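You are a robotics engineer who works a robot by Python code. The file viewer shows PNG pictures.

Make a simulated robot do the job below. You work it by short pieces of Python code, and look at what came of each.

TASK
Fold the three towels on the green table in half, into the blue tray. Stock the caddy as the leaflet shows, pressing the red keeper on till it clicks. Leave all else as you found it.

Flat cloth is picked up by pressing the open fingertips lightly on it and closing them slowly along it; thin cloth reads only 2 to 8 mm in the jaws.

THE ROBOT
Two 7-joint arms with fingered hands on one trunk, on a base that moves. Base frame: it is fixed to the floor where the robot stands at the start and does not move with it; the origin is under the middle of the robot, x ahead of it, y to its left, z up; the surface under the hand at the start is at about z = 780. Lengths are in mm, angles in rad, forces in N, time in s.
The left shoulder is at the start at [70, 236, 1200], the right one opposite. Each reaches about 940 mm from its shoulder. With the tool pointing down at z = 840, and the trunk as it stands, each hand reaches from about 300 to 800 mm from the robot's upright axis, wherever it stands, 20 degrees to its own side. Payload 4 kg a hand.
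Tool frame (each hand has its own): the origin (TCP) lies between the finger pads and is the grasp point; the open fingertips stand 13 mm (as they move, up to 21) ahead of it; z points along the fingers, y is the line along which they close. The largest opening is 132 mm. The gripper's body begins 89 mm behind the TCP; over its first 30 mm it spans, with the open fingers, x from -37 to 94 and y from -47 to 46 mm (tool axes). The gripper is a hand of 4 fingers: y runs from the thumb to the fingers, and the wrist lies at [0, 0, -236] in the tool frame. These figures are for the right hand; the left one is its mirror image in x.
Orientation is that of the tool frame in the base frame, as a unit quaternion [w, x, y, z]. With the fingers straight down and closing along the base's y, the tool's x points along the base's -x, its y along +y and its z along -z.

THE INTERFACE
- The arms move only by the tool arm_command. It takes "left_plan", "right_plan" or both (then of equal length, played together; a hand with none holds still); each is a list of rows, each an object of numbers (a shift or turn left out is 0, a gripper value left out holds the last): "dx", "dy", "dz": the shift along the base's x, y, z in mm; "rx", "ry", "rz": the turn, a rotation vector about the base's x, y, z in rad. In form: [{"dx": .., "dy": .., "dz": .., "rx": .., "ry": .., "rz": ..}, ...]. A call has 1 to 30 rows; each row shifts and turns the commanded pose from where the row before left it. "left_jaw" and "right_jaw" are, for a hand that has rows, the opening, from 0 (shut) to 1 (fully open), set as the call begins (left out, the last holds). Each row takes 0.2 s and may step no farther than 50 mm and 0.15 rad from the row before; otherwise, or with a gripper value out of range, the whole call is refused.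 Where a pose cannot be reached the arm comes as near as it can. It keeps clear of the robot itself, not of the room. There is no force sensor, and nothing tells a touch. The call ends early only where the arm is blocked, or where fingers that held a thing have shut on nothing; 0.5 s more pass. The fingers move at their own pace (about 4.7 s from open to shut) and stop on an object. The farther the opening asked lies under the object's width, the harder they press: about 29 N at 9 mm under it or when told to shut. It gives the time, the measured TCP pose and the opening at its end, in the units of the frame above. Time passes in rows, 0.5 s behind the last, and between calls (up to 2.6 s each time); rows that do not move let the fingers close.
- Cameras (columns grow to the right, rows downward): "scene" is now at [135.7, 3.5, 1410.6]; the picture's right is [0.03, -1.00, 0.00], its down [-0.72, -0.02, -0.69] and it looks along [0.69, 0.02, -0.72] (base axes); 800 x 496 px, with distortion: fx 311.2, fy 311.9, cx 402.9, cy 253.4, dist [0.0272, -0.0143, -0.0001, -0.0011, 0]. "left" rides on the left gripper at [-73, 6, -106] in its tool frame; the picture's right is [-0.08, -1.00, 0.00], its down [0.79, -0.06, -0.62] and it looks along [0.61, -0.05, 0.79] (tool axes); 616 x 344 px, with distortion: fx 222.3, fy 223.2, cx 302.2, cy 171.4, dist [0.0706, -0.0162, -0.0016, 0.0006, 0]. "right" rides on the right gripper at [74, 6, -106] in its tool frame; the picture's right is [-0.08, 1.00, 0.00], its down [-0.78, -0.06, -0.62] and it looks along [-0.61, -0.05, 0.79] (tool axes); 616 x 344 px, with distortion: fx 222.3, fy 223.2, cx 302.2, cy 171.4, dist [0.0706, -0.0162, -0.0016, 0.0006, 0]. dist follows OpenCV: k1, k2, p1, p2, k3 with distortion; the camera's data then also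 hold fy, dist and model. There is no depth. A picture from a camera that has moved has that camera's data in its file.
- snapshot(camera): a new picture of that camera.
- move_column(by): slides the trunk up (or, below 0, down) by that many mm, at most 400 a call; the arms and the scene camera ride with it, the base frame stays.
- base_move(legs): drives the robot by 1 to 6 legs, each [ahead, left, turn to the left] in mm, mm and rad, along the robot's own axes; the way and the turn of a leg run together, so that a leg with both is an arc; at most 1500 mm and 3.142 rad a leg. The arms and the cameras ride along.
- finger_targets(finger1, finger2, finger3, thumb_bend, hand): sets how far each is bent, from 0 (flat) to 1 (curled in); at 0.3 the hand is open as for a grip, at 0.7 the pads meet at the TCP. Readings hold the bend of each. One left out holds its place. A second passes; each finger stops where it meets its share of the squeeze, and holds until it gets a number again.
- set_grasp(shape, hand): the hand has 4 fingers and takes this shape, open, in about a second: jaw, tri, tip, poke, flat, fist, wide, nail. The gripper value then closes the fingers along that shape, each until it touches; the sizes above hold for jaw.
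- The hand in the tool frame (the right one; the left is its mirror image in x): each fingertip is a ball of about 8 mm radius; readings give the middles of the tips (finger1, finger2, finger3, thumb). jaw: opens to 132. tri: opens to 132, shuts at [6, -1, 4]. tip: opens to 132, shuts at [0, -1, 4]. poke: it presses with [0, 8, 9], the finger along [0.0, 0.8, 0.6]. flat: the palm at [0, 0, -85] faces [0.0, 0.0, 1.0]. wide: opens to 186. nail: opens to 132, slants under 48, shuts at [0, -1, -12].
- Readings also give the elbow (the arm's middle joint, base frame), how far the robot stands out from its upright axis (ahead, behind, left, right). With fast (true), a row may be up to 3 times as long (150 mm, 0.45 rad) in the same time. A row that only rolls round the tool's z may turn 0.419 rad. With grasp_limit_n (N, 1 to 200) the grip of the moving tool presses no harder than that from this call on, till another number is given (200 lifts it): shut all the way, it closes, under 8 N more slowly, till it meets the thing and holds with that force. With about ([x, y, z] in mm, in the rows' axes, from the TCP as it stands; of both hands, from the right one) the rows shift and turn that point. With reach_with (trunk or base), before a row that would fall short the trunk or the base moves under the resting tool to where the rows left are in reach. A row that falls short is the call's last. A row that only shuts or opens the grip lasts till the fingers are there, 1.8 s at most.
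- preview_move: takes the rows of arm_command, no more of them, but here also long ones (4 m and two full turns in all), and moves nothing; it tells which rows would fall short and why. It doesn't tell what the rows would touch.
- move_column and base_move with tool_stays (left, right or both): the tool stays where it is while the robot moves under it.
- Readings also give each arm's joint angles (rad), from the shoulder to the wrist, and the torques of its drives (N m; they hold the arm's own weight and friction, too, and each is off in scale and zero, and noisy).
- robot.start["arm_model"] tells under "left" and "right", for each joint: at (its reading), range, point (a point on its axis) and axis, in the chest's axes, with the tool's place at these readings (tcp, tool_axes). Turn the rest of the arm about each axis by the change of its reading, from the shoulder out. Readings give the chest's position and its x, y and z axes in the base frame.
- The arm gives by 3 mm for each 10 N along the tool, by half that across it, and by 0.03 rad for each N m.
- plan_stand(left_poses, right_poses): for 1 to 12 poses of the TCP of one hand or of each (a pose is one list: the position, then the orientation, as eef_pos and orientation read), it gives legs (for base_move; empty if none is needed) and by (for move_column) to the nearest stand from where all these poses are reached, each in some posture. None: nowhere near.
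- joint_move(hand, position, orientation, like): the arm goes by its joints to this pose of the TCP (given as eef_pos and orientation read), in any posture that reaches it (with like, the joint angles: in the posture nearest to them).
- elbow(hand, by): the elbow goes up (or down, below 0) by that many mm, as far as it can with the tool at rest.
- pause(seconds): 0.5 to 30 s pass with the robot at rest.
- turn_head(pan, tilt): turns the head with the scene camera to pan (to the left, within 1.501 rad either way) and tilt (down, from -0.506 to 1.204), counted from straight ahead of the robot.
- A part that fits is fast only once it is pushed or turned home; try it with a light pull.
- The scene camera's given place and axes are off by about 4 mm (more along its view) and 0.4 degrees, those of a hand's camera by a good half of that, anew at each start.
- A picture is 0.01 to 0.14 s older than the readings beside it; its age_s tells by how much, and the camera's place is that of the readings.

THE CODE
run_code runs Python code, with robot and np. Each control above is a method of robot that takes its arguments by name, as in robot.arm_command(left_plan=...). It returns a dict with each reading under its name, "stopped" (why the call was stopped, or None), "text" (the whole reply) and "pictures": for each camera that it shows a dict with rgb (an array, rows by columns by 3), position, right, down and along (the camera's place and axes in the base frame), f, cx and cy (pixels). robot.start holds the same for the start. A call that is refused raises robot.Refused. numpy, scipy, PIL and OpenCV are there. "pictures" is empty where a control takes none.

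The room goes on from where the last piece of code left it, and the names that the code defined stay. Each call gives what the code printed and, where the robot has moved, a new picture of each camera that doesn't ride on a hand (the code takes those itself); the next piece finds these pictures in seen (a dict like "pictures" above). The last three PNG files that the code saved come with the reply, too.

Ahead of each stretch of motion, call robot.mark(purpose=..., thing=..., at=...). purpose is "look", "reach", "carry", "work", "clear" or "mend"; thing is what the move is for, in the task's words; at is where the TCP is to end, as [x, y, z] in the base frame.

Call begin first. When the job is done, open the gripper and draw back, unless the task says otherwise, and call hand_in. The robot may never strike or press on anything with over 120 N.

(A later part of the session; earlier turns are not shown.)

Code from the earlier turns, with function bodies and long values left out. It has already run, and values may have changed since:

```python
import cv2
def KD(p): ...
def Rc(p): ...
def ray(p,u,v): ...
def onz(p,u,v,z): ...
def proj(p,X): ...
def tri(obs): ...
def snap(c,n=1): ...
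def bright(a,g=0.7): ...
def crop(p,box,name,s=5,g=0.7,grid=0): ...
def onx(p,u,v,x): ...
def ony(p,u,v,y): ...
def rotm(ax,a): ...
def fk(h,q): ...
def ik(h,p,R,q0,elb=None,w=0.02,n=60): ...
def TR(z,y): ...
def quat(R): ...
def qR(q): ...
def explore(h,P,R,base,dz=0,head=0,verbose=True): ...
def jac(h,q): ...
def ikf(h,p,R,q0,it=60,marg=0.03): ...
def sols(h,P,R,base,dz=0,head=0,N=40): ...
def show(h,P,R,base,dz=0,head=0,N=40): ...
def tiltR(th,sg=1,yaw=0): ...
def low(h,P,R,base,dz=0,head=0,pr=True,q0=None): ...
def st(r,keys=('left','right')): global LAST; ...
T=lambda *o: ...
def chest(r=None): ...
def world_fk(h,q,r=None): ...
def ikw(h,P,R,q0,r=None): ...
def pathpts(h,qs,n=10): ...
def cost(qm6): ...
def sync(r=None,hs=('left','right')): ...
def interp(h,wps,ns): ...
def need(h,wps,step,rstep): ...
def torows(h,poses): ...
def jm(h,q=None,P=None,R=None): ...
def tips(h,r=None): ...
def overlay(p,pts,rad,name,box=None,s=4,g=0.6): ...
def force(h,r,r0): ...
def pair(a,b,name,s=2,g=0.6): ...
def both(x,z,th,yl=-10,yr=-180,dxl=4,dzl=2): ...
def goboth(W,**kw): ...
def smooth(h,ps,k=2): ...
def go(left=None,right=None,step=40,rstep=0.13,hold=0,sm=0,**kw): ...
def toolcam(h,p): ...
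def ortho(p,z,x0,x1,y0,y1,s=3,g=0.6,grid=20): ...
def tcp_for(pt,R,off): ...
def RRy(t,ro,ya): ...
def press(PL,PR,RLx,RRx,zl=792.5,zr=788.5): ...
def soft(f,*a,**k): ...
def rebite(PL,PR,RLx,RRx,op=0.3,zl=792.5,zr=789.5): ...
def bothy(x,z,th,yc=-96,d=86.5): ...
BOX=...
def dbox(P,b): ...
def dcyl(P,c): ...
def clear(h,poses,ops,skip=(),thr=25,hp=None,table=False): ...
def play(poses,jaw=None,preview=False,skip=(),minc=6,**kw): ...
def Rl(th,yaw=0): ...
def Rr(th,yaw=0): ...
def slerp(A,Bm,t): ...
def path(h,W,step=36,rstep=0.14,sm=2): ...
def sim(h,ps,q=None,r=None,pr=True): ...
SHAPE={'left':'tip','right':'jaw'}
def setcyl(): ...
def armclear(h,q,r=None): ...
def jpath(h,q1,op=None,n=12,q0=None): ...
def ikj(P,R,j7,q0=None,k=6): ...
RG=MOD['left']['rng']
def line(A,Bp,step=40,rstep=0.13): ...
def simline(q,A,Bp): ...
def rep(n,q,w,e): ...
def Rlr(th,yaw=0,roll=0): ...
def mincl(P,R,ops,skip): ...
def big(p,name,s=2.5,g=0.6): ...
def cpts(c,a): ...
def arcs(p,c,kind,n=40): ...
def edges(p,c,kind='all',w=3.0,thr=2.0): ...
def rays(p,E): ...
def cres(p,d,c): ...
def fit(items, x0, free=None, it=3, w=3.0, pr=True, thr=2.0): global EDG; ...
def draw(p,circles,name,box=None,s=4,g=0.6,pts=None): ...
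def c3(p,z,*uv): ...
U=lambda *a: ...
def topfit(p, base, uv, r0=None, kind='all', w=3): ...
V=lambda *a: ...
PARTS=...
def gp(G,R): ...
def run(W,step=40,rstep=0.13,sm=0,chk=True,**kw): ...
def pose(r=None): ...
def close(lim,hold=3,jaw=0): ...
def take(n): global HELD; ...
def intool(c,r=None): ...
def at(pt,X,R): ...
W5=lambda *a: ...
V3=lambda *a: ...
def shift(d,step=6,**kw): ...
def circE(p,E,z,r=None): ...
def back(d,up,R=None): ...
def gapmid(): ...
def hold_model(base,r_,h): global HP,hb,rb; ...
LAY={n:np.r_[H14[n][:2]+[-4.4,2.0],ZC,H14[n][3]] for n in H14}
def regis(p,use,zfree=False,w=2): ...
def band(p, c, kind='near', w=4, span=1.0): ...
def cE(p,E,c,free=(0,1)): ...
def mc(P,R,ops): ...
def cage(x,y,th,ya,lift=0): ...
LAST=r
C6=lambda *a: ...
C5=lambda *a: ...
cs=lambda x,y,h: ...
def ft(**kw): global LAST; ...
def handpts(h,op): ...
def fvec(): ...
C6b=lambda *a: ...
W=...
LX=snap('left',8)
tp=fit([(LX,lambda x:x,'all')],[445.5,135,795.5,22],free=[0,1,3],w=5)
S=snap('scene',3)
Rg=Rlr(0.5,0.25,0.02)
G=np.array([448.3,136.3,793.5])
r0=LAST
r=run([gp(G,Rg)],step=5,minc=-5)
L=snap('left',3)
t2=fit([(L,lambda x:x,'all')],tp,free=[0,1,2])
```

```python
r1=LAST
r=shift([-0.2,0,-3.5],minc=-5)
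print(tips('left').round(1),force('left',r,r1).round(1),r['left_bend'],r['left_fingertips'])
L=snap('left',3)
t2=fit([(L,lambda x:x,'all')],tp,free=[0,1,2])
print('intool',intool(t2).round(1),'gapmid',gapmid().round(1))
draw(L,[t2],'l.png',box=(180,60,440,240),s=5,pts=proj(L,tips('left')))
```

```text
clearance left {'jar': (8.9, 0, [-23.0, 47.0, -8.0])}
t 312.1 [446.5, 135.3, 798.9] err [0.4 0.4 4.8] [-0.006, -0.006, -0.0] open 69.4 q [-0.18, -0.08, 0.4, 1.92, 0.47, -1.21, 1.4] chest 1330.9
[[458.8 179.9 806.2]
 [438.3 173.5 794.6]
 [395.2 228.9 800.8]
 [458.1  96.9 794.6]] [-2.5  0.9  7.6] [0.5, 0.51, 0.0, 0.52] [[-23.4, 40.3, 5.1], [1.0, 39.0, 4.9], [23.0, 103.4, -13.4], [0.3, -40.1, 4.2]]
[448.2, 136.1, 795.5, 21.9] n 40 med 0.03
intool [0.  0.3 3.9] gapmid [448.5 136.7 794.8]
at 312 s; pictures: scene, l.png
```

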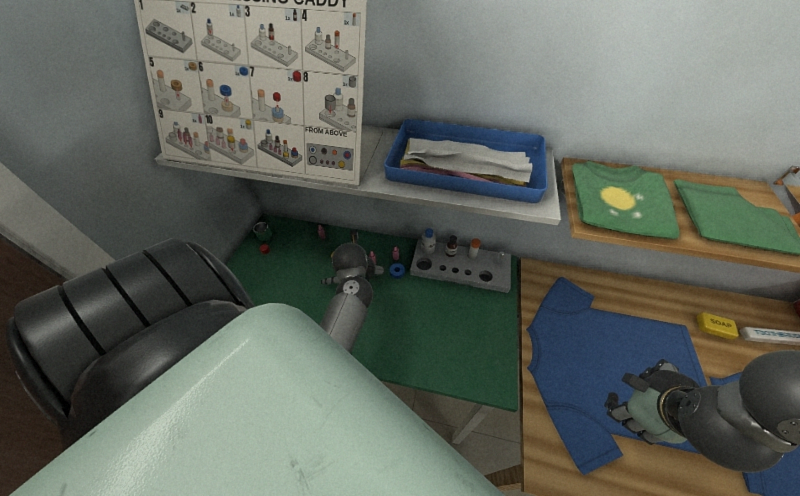

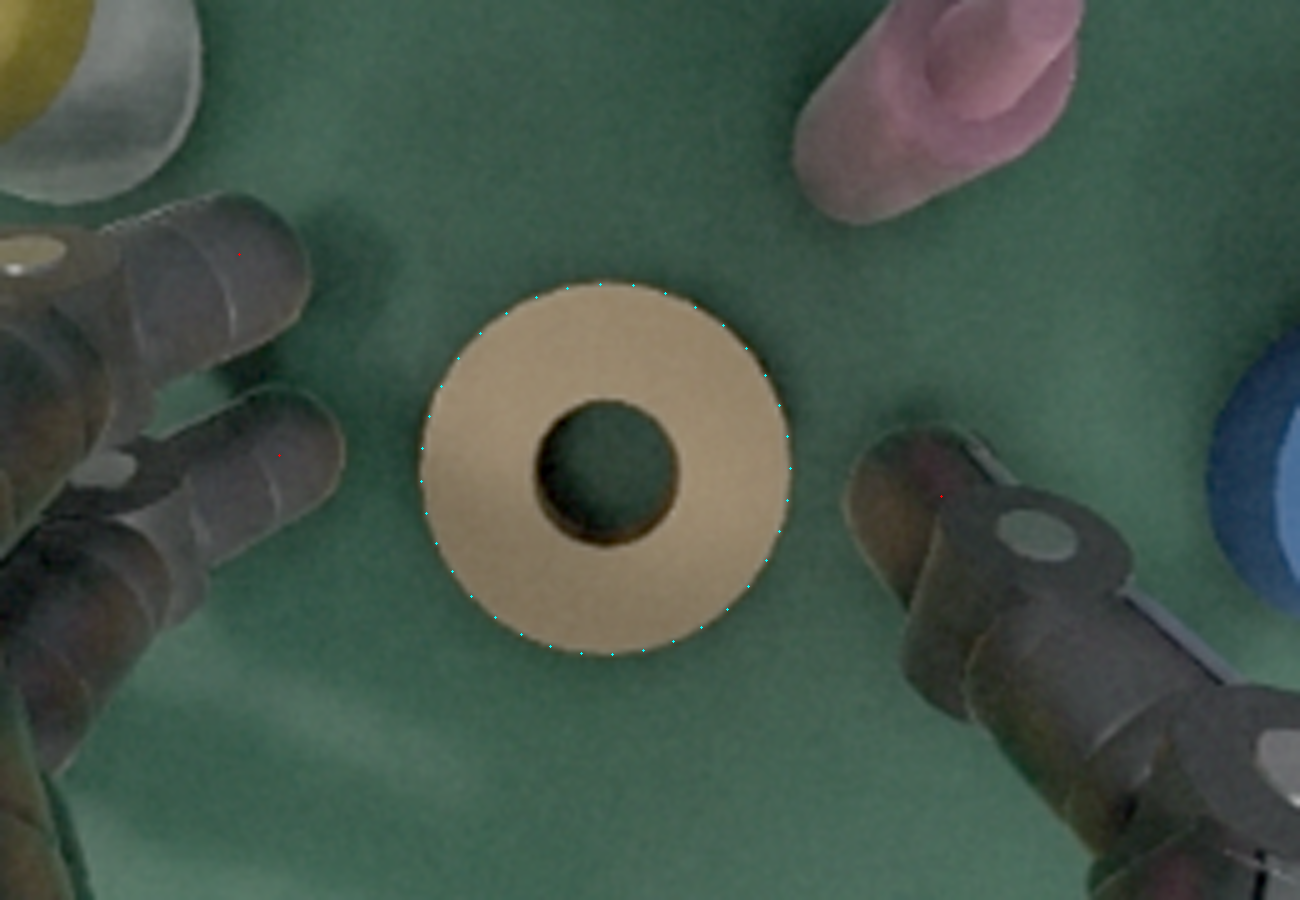

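```python
r=shift([-0.3,-0.2,3.7],minc=-5,grasp_limit_n=5)
print(r['left_bend'],tips('left').round(1))
r=ft(finger2=0.62,thumb_bend=0.62)
def rollfit(L,R0=None,name='l.png'):
    global t2
    g=np.r_[gapmid(),21.9]
    t2=fit([(L,lambda x:x,'all')],g,free=[0,1,2],w=4)
    print('intool',intool(t2).round(1),'px',proj(L,t2[:3]).round(1),'gapmid',gapmid().round(1))
    draw(L,[t2],name,box=(180,60,440,240),s=5,pts=proj(L,tips('left')))
L=snap('left',2);rollfit(L)
```

```text
clearance left {'jar': (9.1, 0, [-23.0, 47.0, -8.0])}
t 312.6 [446.9, 135.4, 798.2] err [1.1 0.7 0.4] [-0.003, 0.0, 0.0] open 71.0 q [-0.18, -0.07, 0.39, 1.92, 0.49, -1.21, 1.4] chest 1330.4
[0.5, 0.51, 0.0, 0.5] [[459.2 180.  805.6]
 [438.6 173.6 794.1]
 [395.5 229.  800.7]
 [458.7  95.1 795.7]]
t 313.9 open 69.8 [0.5, 0.56, 0.0, 0.51] [[-23.4, 40.3, 5.1], [-0.6, 31.1, 6.1], [23.0, 103.4, -13.4], [-0.3, -41.5, 4.6]] None
[448.2, 135.9, 795.8, 21.9] n 40 med 0.04
intool [-0.2  1.6  3.6] px [298.8 154.1] gapmid [448.8 135.3 794.7]
at 314 s; pictures: scene, l.png
```

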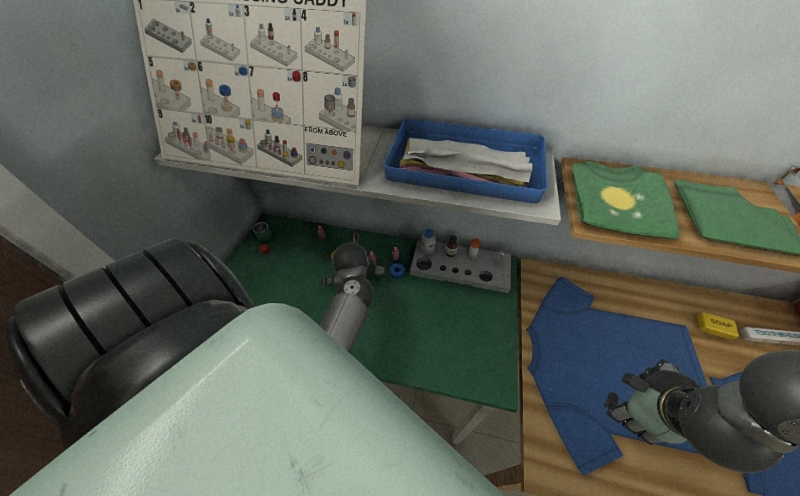

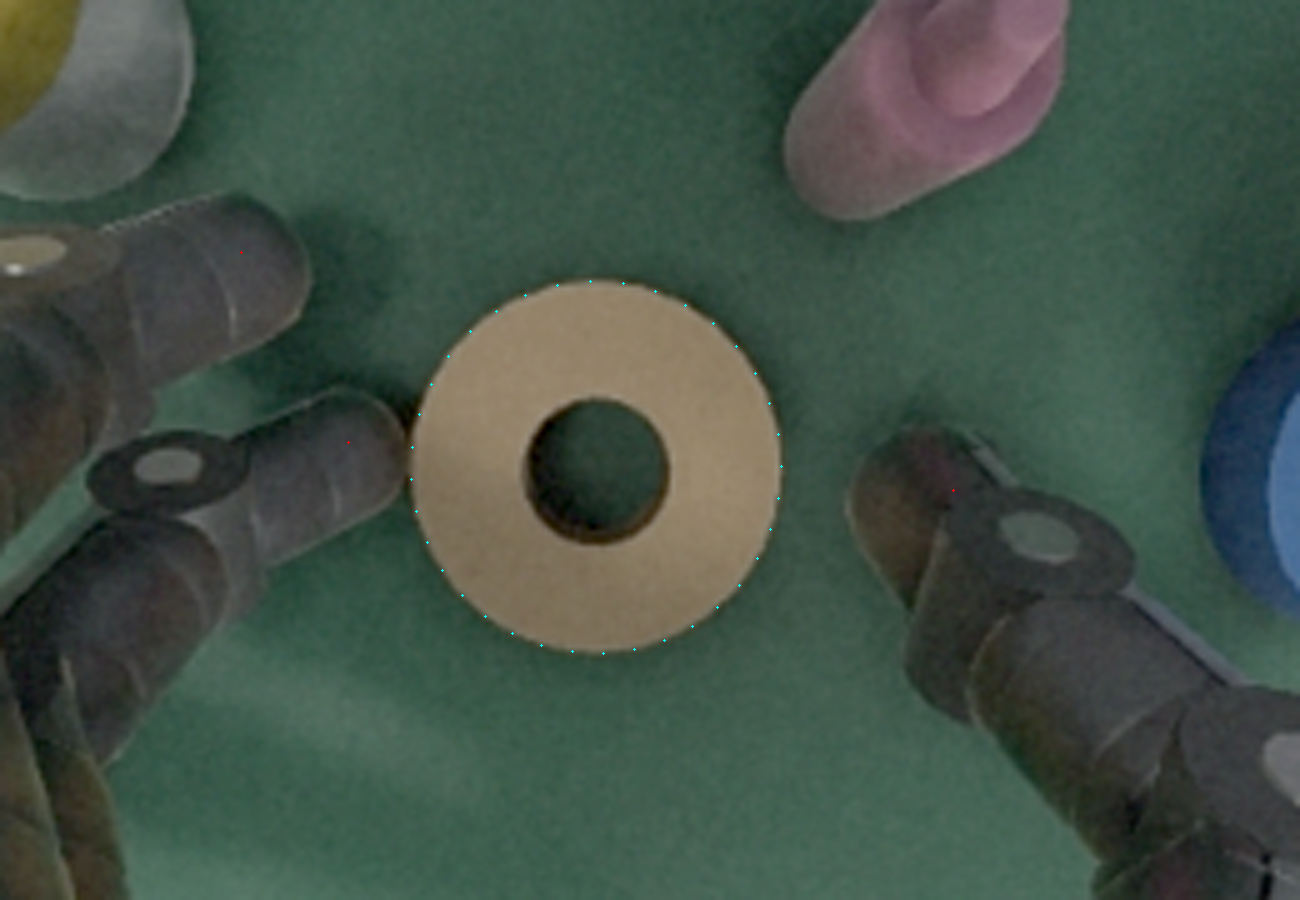

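```python
r=shift([0,0,1.5],minc=-5)
print(r['left_bend'],tips('left').round(1))
L=snap('left',2);rollfit(L)
```

```text
clearance left {'jar': (9.3, 0, [-23.0, 47.0, -8.0])}
t 315.2 [446.9, 134.7, 799.3] err [ 1.1  0.  -0. ] [-0.001, 0.001, -0.001] open 67.1 q [-0.19, -0.06, 0.38, 1.92, 0.5, -1.22, 1.4] chest 1330.6
[0.5, 0.61, 0.0, 0.53] [[459.3 179.3 806.8]
 [444.6 157.  794.3]
 [395.6 228.3 802.1]
 [458.3  98.3 794.7]]
[448.8, 135.5, 792.7, 21.9] n 34 med 0.40
intool [1.4 0.2 6.8] px [301.3 153.6] gapmid [448.9 136.1 795.2]
at 315 s; pictures: scene, l.png
```

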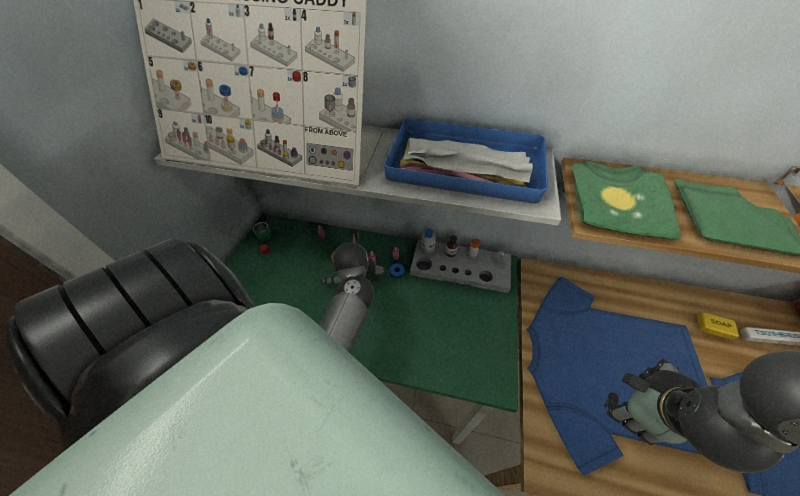

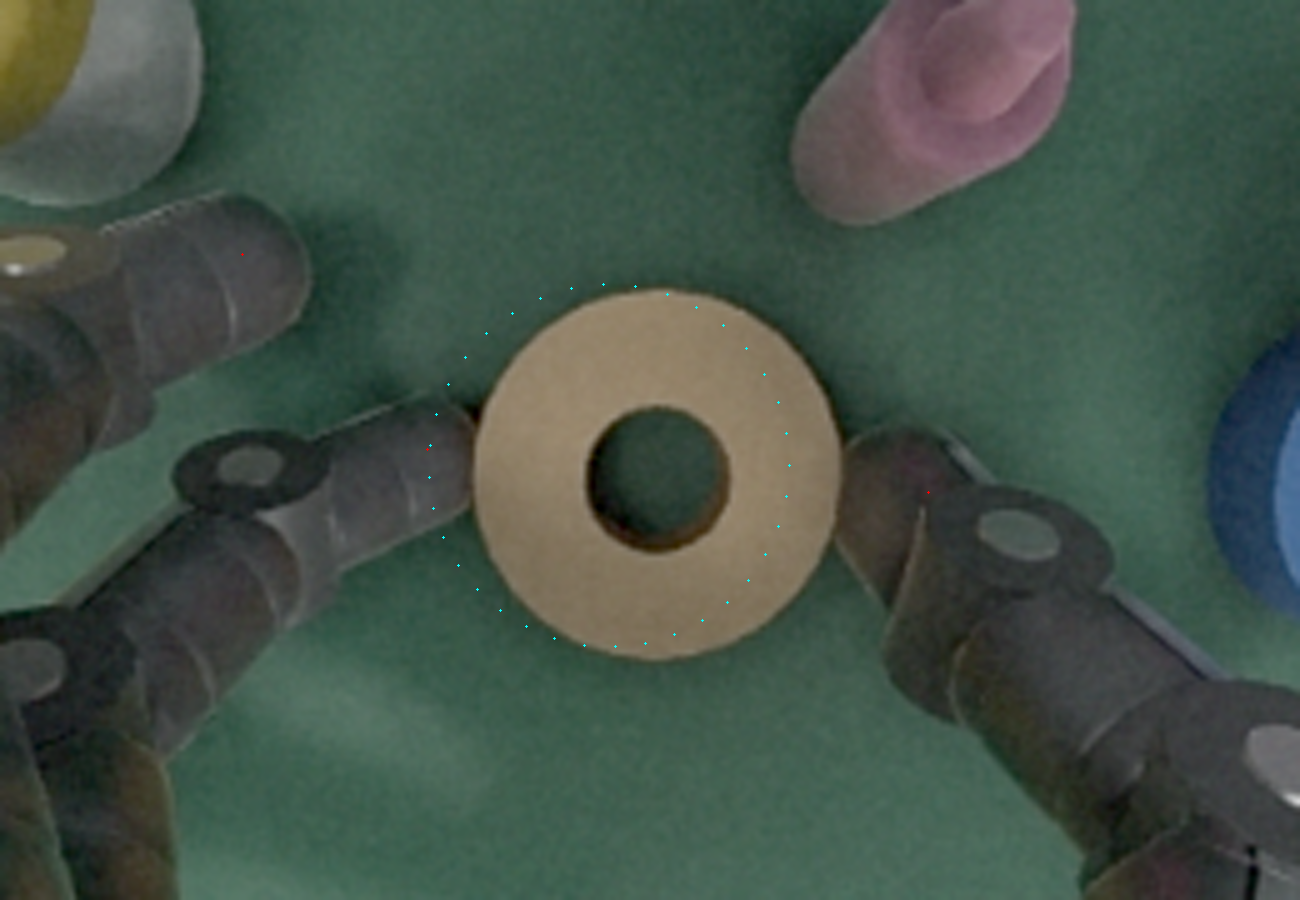

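```python
def rollpx(L,col='tan'):
    a=L['rgb'].astype(float);R_,G_,B_=a[...,0],a[...,1],a[...,2]
    m=((R_>G_*1.12)&(G_>B_*1.15)&(R_>45)) if col=='tan' else ((B_>G_*1.3)&(B_>R_*1.8)&(B_>30)) if col=='blue' else ((R_>G_*2)&(R_>B_*2)&(R_>25))
    m[:90]=0;m[230:]=0;m[:,:230]=0;m[:,380:]=0
    n,lab,st_,ce=cv2.connectedComponentsWithStats(m.astype(np.uint8));k=1+st_[1:,4].argmax()
    cs,_=cv2.findContours((lab==k).astype(np.uint8),cv2.RETR_EXTERNAL,cv2.CHAIN_APPROX_NONE);e=cv2.fitEllipse(cs[0]);return e
def rollfit(L,col='tan',name='l.png',rr=21.9):
    global t2
    e=rollpx(L,col);X=onz(L,e[0][0],e[0][1],gapmid()[2]+0.5)
    t2=fit([(L,lambda x:x,'all')],np.r_[X,rr],free=[0,1,2],w=3)
    print('ell',np.round(e[0],2),np.round(e[1],1),'intool',intool(t2).round(1),'px',proj(L,t2[:3]).round(2),'gapmid',gapmid().round(1))
    draw(L,[t2],name,box=(180,60,440,240),s=5,pts=proj(L,tips('left')))
rollfit(L,name='l0.png')
robot.mark(purpose='carry',thing='tan roll',at=[558,-245,870])
r=shift([0,0,6],step=6,minc=-5)
print(r['left_bend'],r['left_fingertips'])
L=snap('left',2);rollfit(L)
```

```text
[449.8, 129.8, 795.7, 21.9] n 40 med 0.03
ell [311.  154.2] [70.8 72.2] intool [ 0.3 -5.5  3.8] px [310.9 155.5] gapmid [448.9 136.1 795.2]
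  clearance left {'jar': (9.3, 0, [-23.0, 47.0, -8.0])}
t 315.9 [446.4, 134.0, 804.4] err [ 0.6 -0.7 -0.9] [0.001, 0.003, -0.0] open 65.5 q [-0.19, -0.04, 0.36, 1.94, 0.52, -1.23, 1.4] chest 1330.6
[0.5, 0.62, 0.0, 0.54] [[-23.4, 40.3, 5.1], [-0.7, 22.0, 4.8], [23.0, 103.4, -13.4], [-0.6, -36.0, 3.8]]
[449.0, 129.8, 800.8, 21.9] n 40 med 0.06
ell [309.7 154.5] [70.8 71.9] intool [ 0.4 -4.8  3.8] px [309.7 155.9] gapmid [448.4 135.4 800.3]
at 316 s; pictures: scene, l0.png, l.png
```

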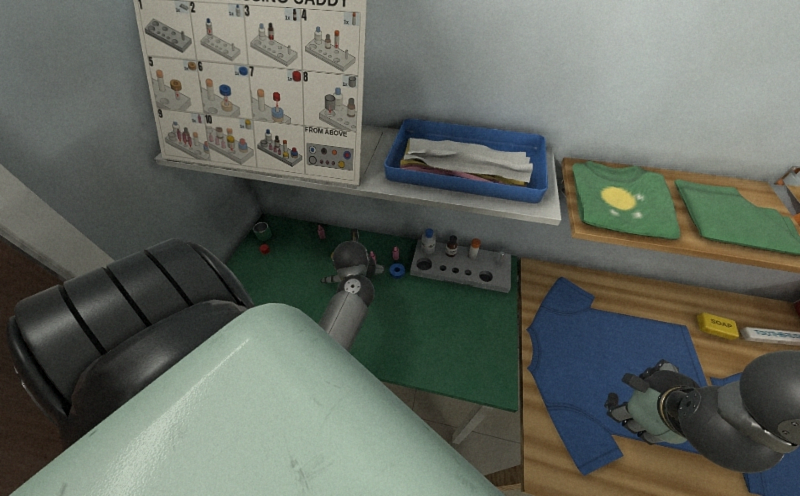

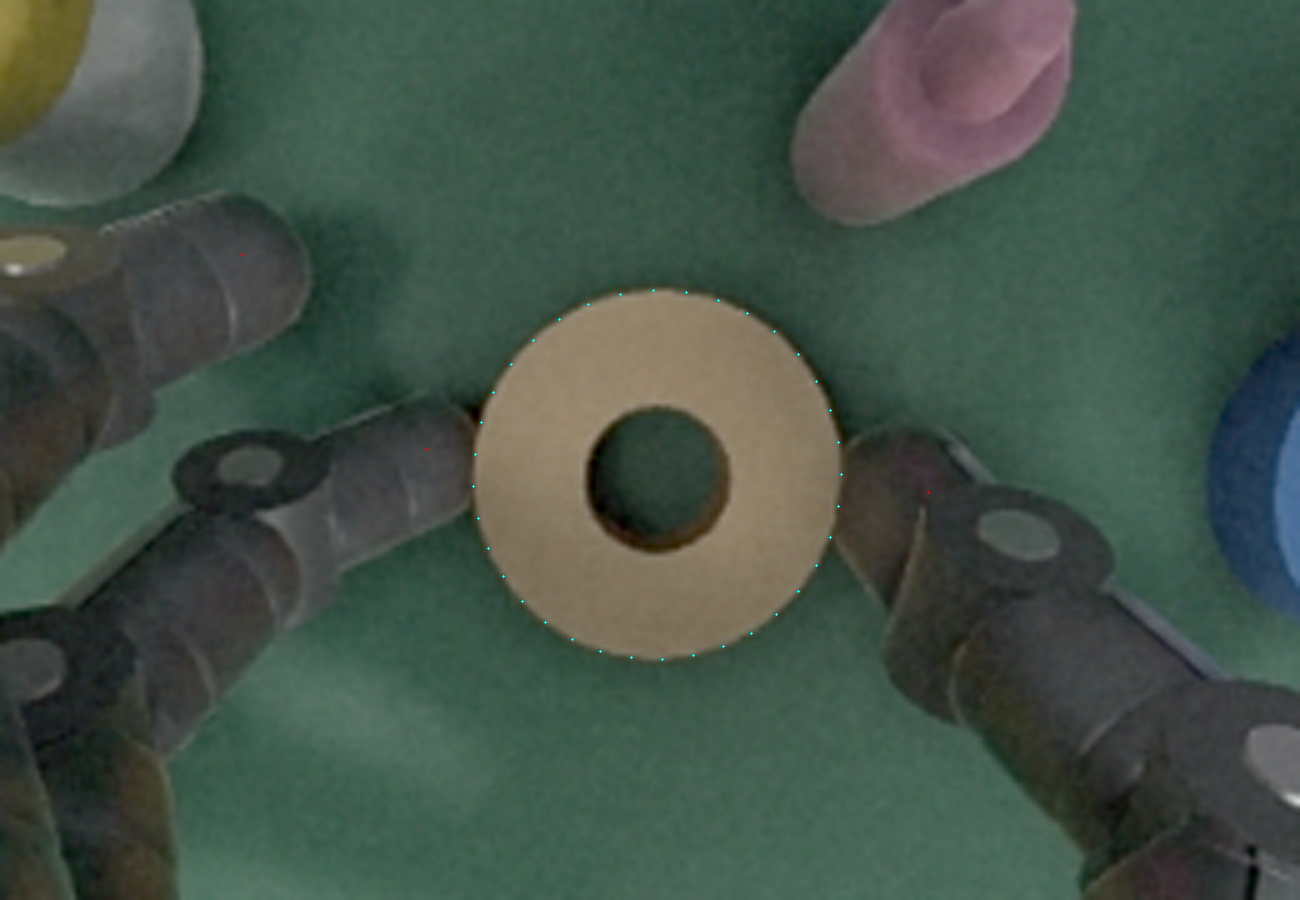

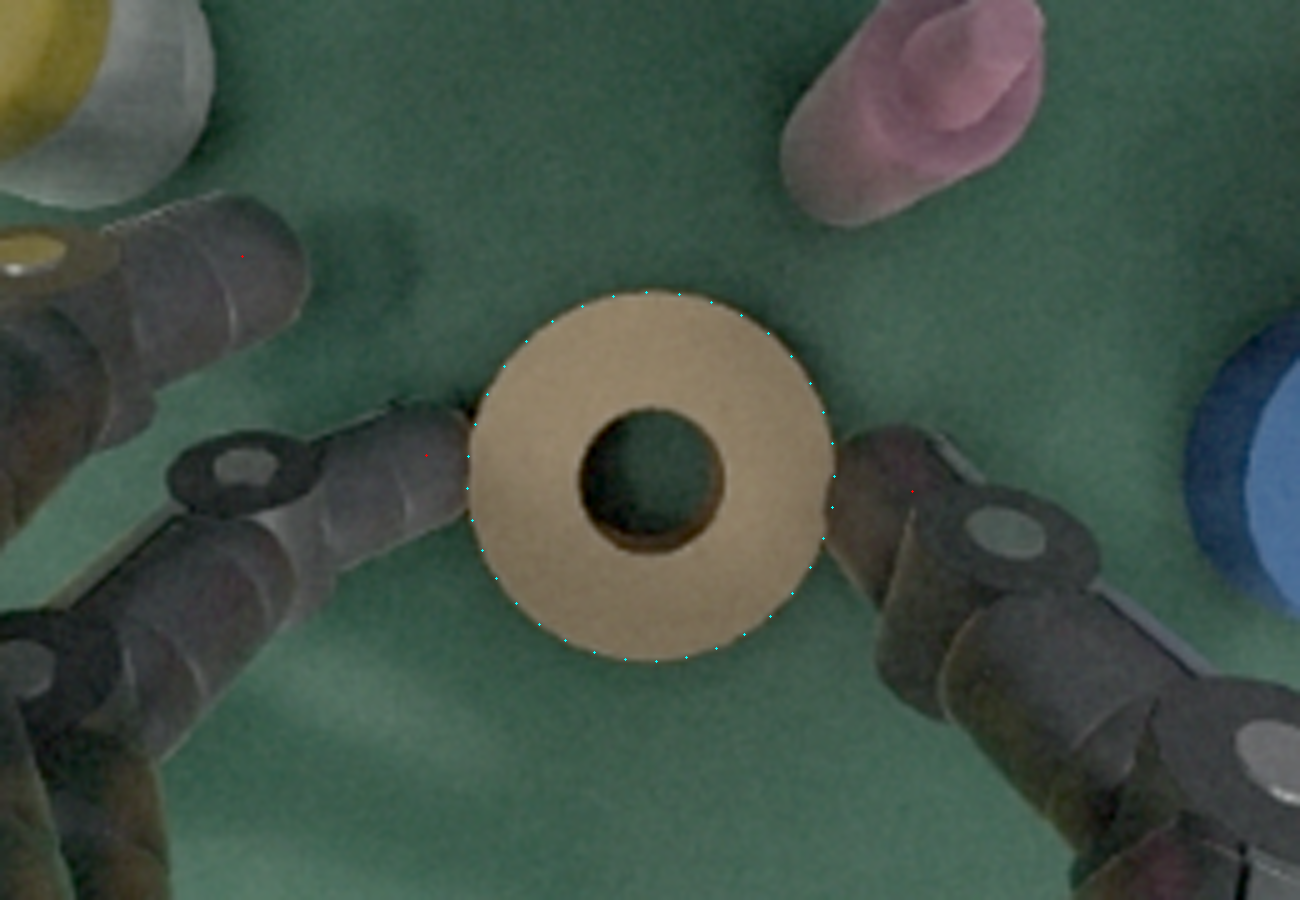

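```python
hold_model(np.r_[t2[:2],t2[2]-15],22,15);rt=intool(t2)
R1=Rlr(0.5,0.15,0.02);R2=Rlr(0.5,0.04,0.02)
r=run([at(rt,[428,100,806],Rlr(0.5,0.22,0.02)),at(rt,[420,50,808],R1),at(rt,[422,-100,808],R2)],step=[18,26,30],sm=1,minc=0)
print(r['left_bend'],r['left_fingertips'])
L=snap('left',2);rollfit(L)
```

```text
clearance left {'jar': (13.6, 0, [-23.0, 43.0, -1.0])}
t 318.5 [420.2, -95.0, 810.9] err [-0.1  0.3 -0.7] [-0.001, 0.006, -0.0] open 64.4 q [0.06, 0.23, -0.56, 1.79, 1.25, -1.34, 1.41] chest 1331.0
[0.5, 0.61, 0.0, 0.55] [[-23.4, 40.3, 5.1], [-0.1, 23.0, 6.0], [23.0, 103.4, -13.4], [0.6, -35.2, 3.9]]
[422.1, -98.9, 807.0, 21.9] n 40 med 0.05
ell [307.9 154.1] [70.9 71.2] intool [ 0.3 -4.1  4.2] px [308.  155.4] gapmid [422.4 -94.  806.8]
at 319 s; pictures: scene, l.png
```

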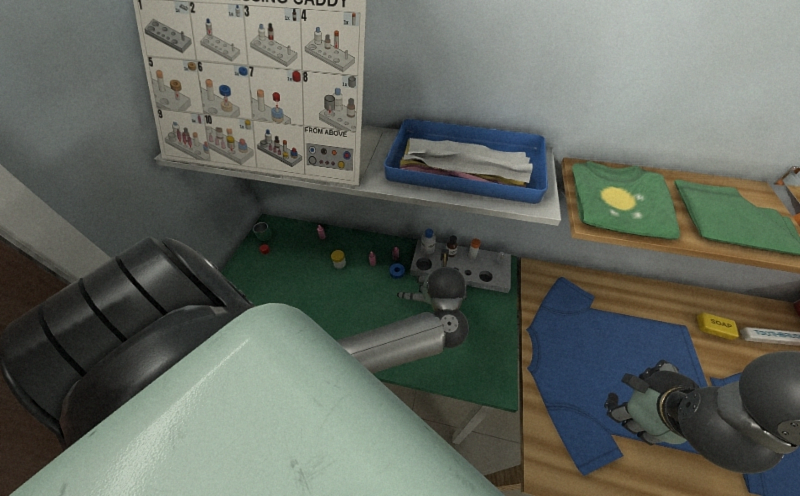

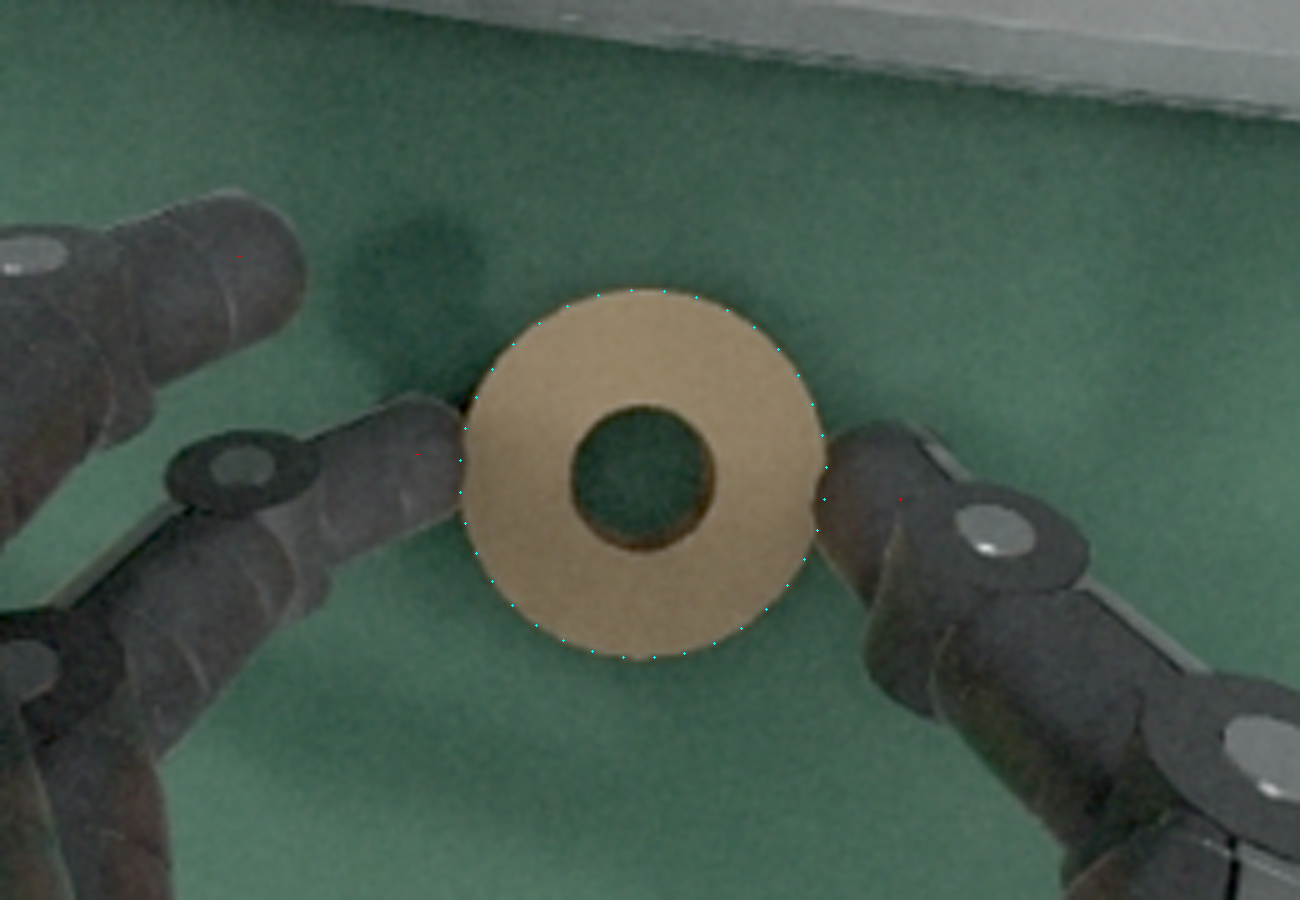

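```python
rt=intool(t2);HP=[];hold_model(np.r_[t2[:2],t2[2]-15],22,15)
def trial(W,op=44,skip=('post',),step=30):
    ps=path('left',W,step,0.13,0);q=np.array(LAST['left_joint angles']);ac={};wm=9
    for P,R in ps:
        q,e=ikw('left',P,R,q);wm=min(wm,np.minimum(q-RG[:,0],RG[:,1]-q).min())
        for k,v in armclear('left',q).items():ac[k]=min(v,ac.get(k,99))
    c=clear('left',ps,[op],skip,thr=20)
    return {k:v for k,v in ac.items() if v<25},{k:v[0] for k,v in c.items()},round(wm,2),q.round(2).tolist()
PX=np.array([559.8,-244.5])
for yaw in (-0.3,-0.15,0.04,0.2):
  for th in (0.5,0.56,0.62):
    R=Rlr(th,yaw,0.02)
    print(yaw,th,*trial([at(rt,[440,-230,830],R),at(rt,[500,-244,866],R),at(rt,[*PX,868],R),at(rt,[*PX,822],R)],skip=('post','caddy')))
```

```text
-0.3 0.5 {'shelf': -5, 'br4': -12, 'br3': 0} {'shelf': -1.0, 'br4': -7.5, 'tube': -0.6, 'back': 18.6, 'br3': 4.0, 'iodinen': 12.3, 'iodine': 5.3} 0.28 [0.43, -0.13, -0.15, 1.23, 0.58, -1.14, 1.33]
-0.3 0.56 {'shelf': 2, 'br4': -2, 'br3': 13} {'shelf': 6.3, 'br4': 1.7, 'tube': -1.1, 'back': 19.2, 'br3': 17.3, 'iodinen': 12.3, 'iodine': 5.3} 0.29 [0.39, -0.11, -0.17, 1.27, 0.54, -1.08, 1.38]
-0.3 0.62 {'shelf': 10, 'br4': 9} {'shelf': 14.3, 'back': 19.9, 'br4': 13.5, 'iodinen': 12.2, 'tube': -2.5, 'iodine': 5.2} 0.31 [0.35, -0.09, -0.2, 1.31, 0.5, -1.03, 1.44]
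-0.15 0.5 {'shelf': -5, 'br4': -22, 'br3': -4} {'shelf': -1.0, 'br4': -18.1, 'tube': -3.0, 'br3': 0.1, 'iodinen': 19.5, 'iodine': 12.5} 0.23 [0.47, -0.12, -0.23, 1.16, 0.72, -1.13, 1.43]
-0.15 0.56 {'shelf': 2, 'br4': -11, 'br3': 10} {'shelf': 6.3, 'br4': -7.1, 'tube': -3.3, 'br3': 13.9, 'iodinen': 19.6, 'iodine': 12.6} 0.23 [0.43, -0.1, -0.27, 1.2, 0.69, -1.08, 1.48]
-0.15 0.62 {'shelf': 10, 'br4': 2, 'br3': 24} {'shelf': 14.3, 'tube': -3.1, 'br4': 6.1, 'iodinen': 19.6, 'iodine': 12.6} 0.24 [0.4, -0.08, -0.31, 1.24, 0.67, -1.03, 1.54]
0.04 0.5 {'shelf': -5, 'shelf2': 11, 'br4': -25, 'br3': -4} {'shelf': -1.0, 'shelf2': 15.4, 'br4': -20.4, 'tube': -1.5, 'br3': -0.1} 0.05 [0.54, -0.12, -0.33, 1.05, 0.86, -1.14, 1.57]
0.04 0.56 {'shelf': 2, 'shelf2': 13, 'br4': -13, 'br3': 10} {'shelf': 6.3, 'shelf2': 17.6, 'br4': -8.7, 'tube': -0.8, 'br3': 13.8} 0.05 [0.5, -0.1, -0.38, 1.09, 0.86, -1.1, 1.62]
0.04 0.62 {'shelf': 10, 'shelf2': 17, 'br4': 1, 'br3': 24} {'shelf': 14.3, 'tube': -0.2, 'br4': 4.8} 0.07 [0.48, -0.08, -0.43, 1.11, 0.86, -1.06, 1.67]
0.2 0.5 {'shelf': -5, 'shelf2': -6, 'br4': -24, 'bw4': 19, 'br3': -6} {'shelf': -1.0, 'shelf2': -1.7, 'br4': -20.1, 'br3': -1.9, 'tube': 0.3} 0.03 [0.6, -0.1, -0.45, 0.96, 0.89, -1.2, 1.81]
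0.2 0.56 {'shelf': 2, 'shelf2': -4, 'br4': -13, 'br3': 8, 'bw4': 18} {'shelf': 6.3, 'shelf2': -0.0, 'br4': -9.0, 'br3': 12.0, 'tube': 1.3} 0.03 [0.58, -0.07, -0.53, 0.99, 0.88, -1.19, 1.88]
0.2 0.62 {'shelf2': -1, 'shelf': 10, 'br4': 0, 'bw4': 21, 'br3': 22} {'shelf': 14.3, 'shelf2': 3.5, 'br4': 4.2, 'tube': 2.4} 0.03 [0.57, -0.03, -0.62, 1.01, 0.87, -1.18, 1.96]
at 319 s; pictures: none, as the robot has not moved
```

```python
for yaw in (0.04,0.15):
 for roll in (0.02,0.1,-0.06):
  for th,z in ((0.66,866),(0.62,855),(0.58,845),(0.52,833),(0.5,821)):
    R=Rlr(th,yaw,roll);P,_=at(rt,[*PX,z],R)
    c=clear('left',[(P,R)],[42],('post','caddy'),thr=20)
    print(yaw,roll,th,z,{k:(v[0],v[2]) if k=='tube' else v[0] for k,v in c.items()})
H=handpts('left',42);print(H[:36].round())
```

```text
0.04 0.02 0.66 866 {'br4': 15.6, 'tube': (13.9, [-23.0, 43.0, -1.0])}
0.04 0.02 0.62 855 {'br4': 15.4, 'tube': (6.5, [-23.0, 47.0, -8.0])}
0.04 0.02 0.58 845 {'br4': 16.0, 'tube': (0.5, [-23.0, 51.0, -15.0])}
0.04 0.02 0.52 833 {'br4': 17.1, 'tube': (-1.2, [-23.0, 52.0, -26.0])}
0.04 0.02 0.5 821 {'tube': (-1.5, [-23.0, 52.0, -26.0])}
0.04 0.1 0.66 866 {'shelf2': 14.1, 'br4': 15.8, 'tube': (17.6, [-23.0, 43.0, -1.0])}
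0.04 0.1 0.62 855 {'shelf2': 17.9, 'br4': 15.8, 'tube': (10.6, [-23.0, 47.0, -8.0])}
0.04 0.1 0.58 845 {'br4': 16.5, 'tube': (4.8, [-23.0, 51.0, -15.0])}
0.04 0.1 0.52 833 {'br4': 17.8, 'tube': (1.9, [-23.0, 51.0, -15.0])}
0.04 0.1 0.5 821 {'tube': (1.7, [-23.0, 52.0, -26.0])}
0.04 -0.06 0.66 866 {'br4': 16.6, 'tube': (10.5, [-23.0, 47.0, -8.0])}
0.04 -0.06 0.62 855 {'br4': 16.4, 'tube': (2.7, [-23.0, 51.0, -15.0])}
0.04 -0.06 0.58 845 {'br4': 17.0, 'tube': (-2.6, [-23.0, 51.0, -15.0])}
0.04 -0.06 0.52 833 {'br4': 18.1, 'tube': (-4.1, [-23.0, 52.0, -26.0])}
0.04 -0.06 0.5 821 {'tube': (-4.3, [-23.0, 52.0, -26.0])}
0.15 0.02 0.66 866 {'shelf2': 13.1, 'br4': 14.8, 'tube': (12.8, [-23.0, 43.0, -1.0])}
0.15 0.02 0.62 855 {'shelf2': 17.7, 'br4': 14.8, 'tube': (6.2, [-23.0, 47.0, -8.0])}
0.15 0.02 0.58 845 {'br4': 15.6, 'tube': (1.3, [-23.0, 51.0, -15.0])}
0.15 0.02 0.52 833 {'br4': 16.9, 'tube': (-0.3, [-23.0, 51.0, -15.0])}
0.15 0.02 0.5 821 {'tube': (-0.5, [-23.0, 51.0, -15.0])}
0.15 0.1 0.66 866 {'shelf2': 4.6, 'br4': 16.9, 'tube': (15.8, [-23.0, 39.0, 5.0])}
0.15 0.1 0.62 855 {'shelf2': 9.5, 'br4': 17.1, 'tube': (9.8, [-23.0, 43.0, -1.0])}
0.15 0.1 0.58 845 {'shelf2': 14.0, 'br4': 18.1, 'tube': (5.4, [-23.0, 51.0, -15.0])}
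0.15 0.1 0.52 833 {'shelf2': 18.5, 'br4': 19.7, 'tube': (2.0, [-23.0, 51.0, -15.0])}
0.15 0.1 0.5 821 {'tube': (1.8, [-23.0, 51.0, -15.0])}
0.15 -0.06 0.66 866 {'br4': 16.6, 'tube': (9.3, [-23.0, 43.0, -1.0])}
0.15 -0.06 0.62 855 {'br4': 16.5, 'tube': (2.7, [-23.0, 47.0, -8.0])}
0.15 -0.06 0.58 845 {'br4': 17.0, 'tube': (-1.4, [-23.0, 51.0, -15.0])}
0.15 -0.06 0.52 833 {'br4': 18.0, 'tube': (-2.2, [-23.0, 51.0, -15.0])}
0.15 -0.06 0.5 821 {'tube': (-2.5, [-23.0, 51.0, -15.0])}
[[-23.  39.   5.   8.]
 [-23.  43.  -1.   8.]
 [-23.  47.  -8.   9.]
 [-23.  51. -15.  10.]
 [-23.  52. -26.  10.]
 [-23.  54. -38.  10.]
 [-23.  55. -49.  11.]
 [-23.  47. -63.  12.]
 [-23.  39. -76.  12.]
 [  0.  29.   5.   8.]
 [  0.  34.  -1.   8.]
 [  0.  39.  -8.   9.]
 [  0.  44. -15.  10.]
 [  0.  46. -26.  10.]
 [  0.  48. -36.  10.]
 [  0.  51. -48.  11.]
 [  0.  44. -62.  12.]
 [  0.  37. -76.  12.]
 [ 24. 103. -13.   8.]
 [ 24.  98. -20.   8.]
 [ 24.  93. -27.   9.]
 [ 24.  88. -34.  10.]
 [ 24.  80. -42.  10.]
 [ 24.  72. -50.  10.]
 [ 24.  64. -58.  11.]
 [ 24.  53. -69.  12.]
 [ 24.  42. -79.  12.]
 [  0. -31.   4.   8.]
 [  0. -33.  -2.   9.]
 [  0. -35.  -9.   9.]
 [  0. -37. -16.  10.]
 [  0. -42. -26.  10.]
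 [  0. -47. -36.  11.]
 [  0. -52. -47.  12.]
 [  0. -45. -61.  12.]
 [  0. -38. -74.  13.]]
at 319 s; pictures: none, as the robot has not moved
```

```python
r=ft(finger1=0.61)
L=snap('left',2);rollfit(L)
```

```text
t 319.4 open 58.1 [0.54, 0.61, 0.0, 0.56] [[-22.8, 35.0, 5.8], [-0.1, 23.0, 6.0], [23.0, 103.4, -13.4], [0.6, -35.2, 3.9]] None
[422.6, -99.4, 806.7, 21.9] n 39 med 0.04
ell [307.7 154. ] [70.6 71.1] intool [ 0.4 -4.1  4.4] px [307.9 155.2] gapmid [422.9 -94.5 806.8]
at 319 s; pictures: scene, l.png
```

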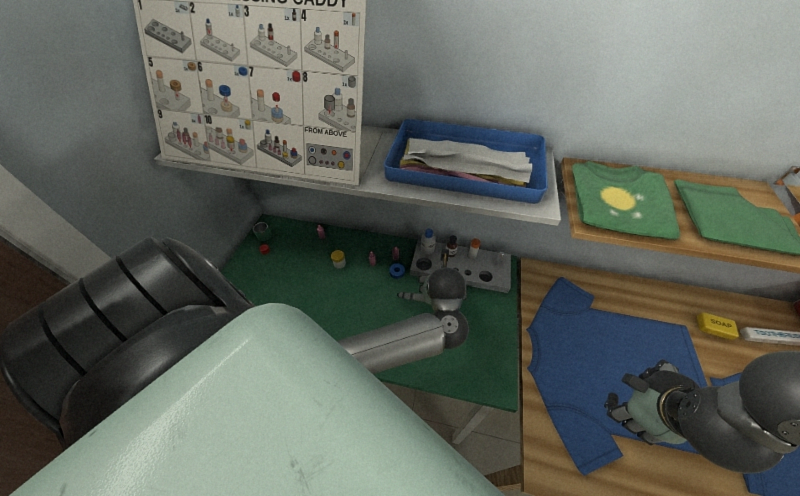

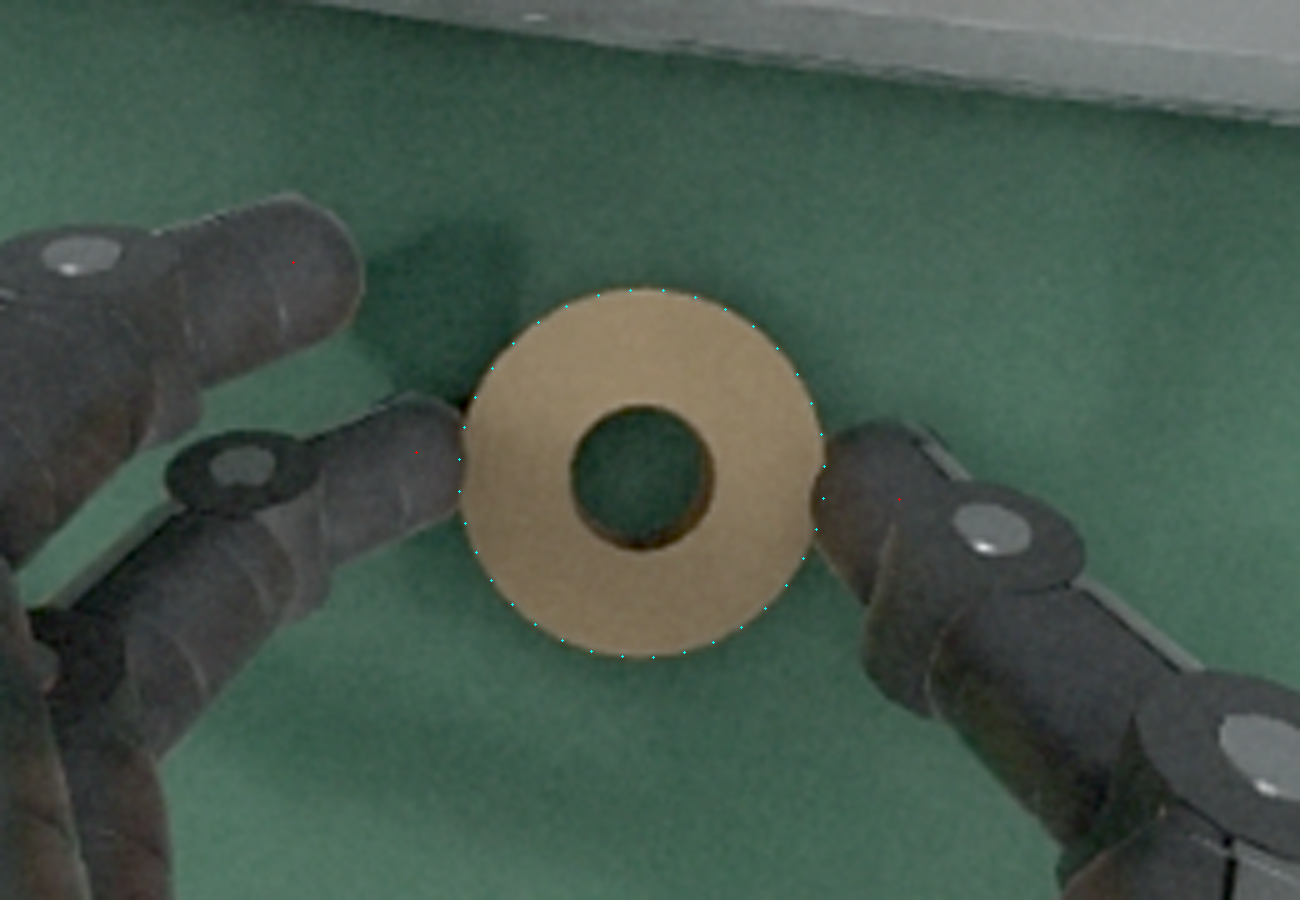

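```python
F1=32;rt=intool(t2)+[0,0,0.4]
Rh=Rlr(0.66,0.0,0.04)
W=[at(rt,[432,-190,818],Rlr(0.58,-0.1,0.02)),at(rt,[470,-238,850],Rlr(0.66,-0.06,0.04)),at(rt,[520,-244.5,870],Rh),at(rt,[*PX,869],Rh)]
tr=trial(W,skip=());print(tr)
assert tr[2]>0.06
r=run(W,step=[32,32,28,21],sm=1,minc=0,skip=('post',))
print(r['left_bend'],r['left_fingertips'])
L=snap('left',3);rollfit(L);big(L,'l2.png',3)
```

```text
({'shelf': 14, 'shelf2': 21, 'br4': 9}, {'caddy': 15.0, 'post': 7.6, 'shelf': 18.5, 'br4': 13.2, 'tube': 17.3}, np.float64(0.22), [0.49, -0.03, -0.52, 1.24, 1.0, -1.16, 1.54])
  arm {'shelf': 14, 'shelf2': 21, 'br4': 9} mg 0.23 [0.49, -0.03, -0.52, 1.24, 1.0, -1.16, 1.54]
  clearance left {'caddy': (15.0, 11, [-11.0, -5.0, 25.0]), 'br4': (13.2, 29, [0.0, 0.0, -236.0]), 'tube': (12.7, 29, [0.0, 45.0, -8.0])}
t 322.4 [558.0, -240.4, 872.9] err [ 0.8  0.2 -0.3] [-0.0, 0.002, -0.005] open 57.3 q [0.49, -0.03, -0.52, 1.26, 1.01, -1.16, 1.52] chest 1331.2
[0.54, 0.61, 0.0, 0.56] [[-23.4, 33.9, 4.4], [-0.1, 23.0, 6.0], [23.0, 103.4, -13.4], [0.6, -35.2, 3.9]]
[561.2, -244.2, 868.4, 21.9] n 39 med 0.13
ell [305.3 154.2] [65.1 73.5] intool [ 0.1 -3.9  5.4] px [307.7 154.2] gapmid [ 560.9 -239.5  869.2]
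at 322 s; pictures: scene, l.png, l2.png
```

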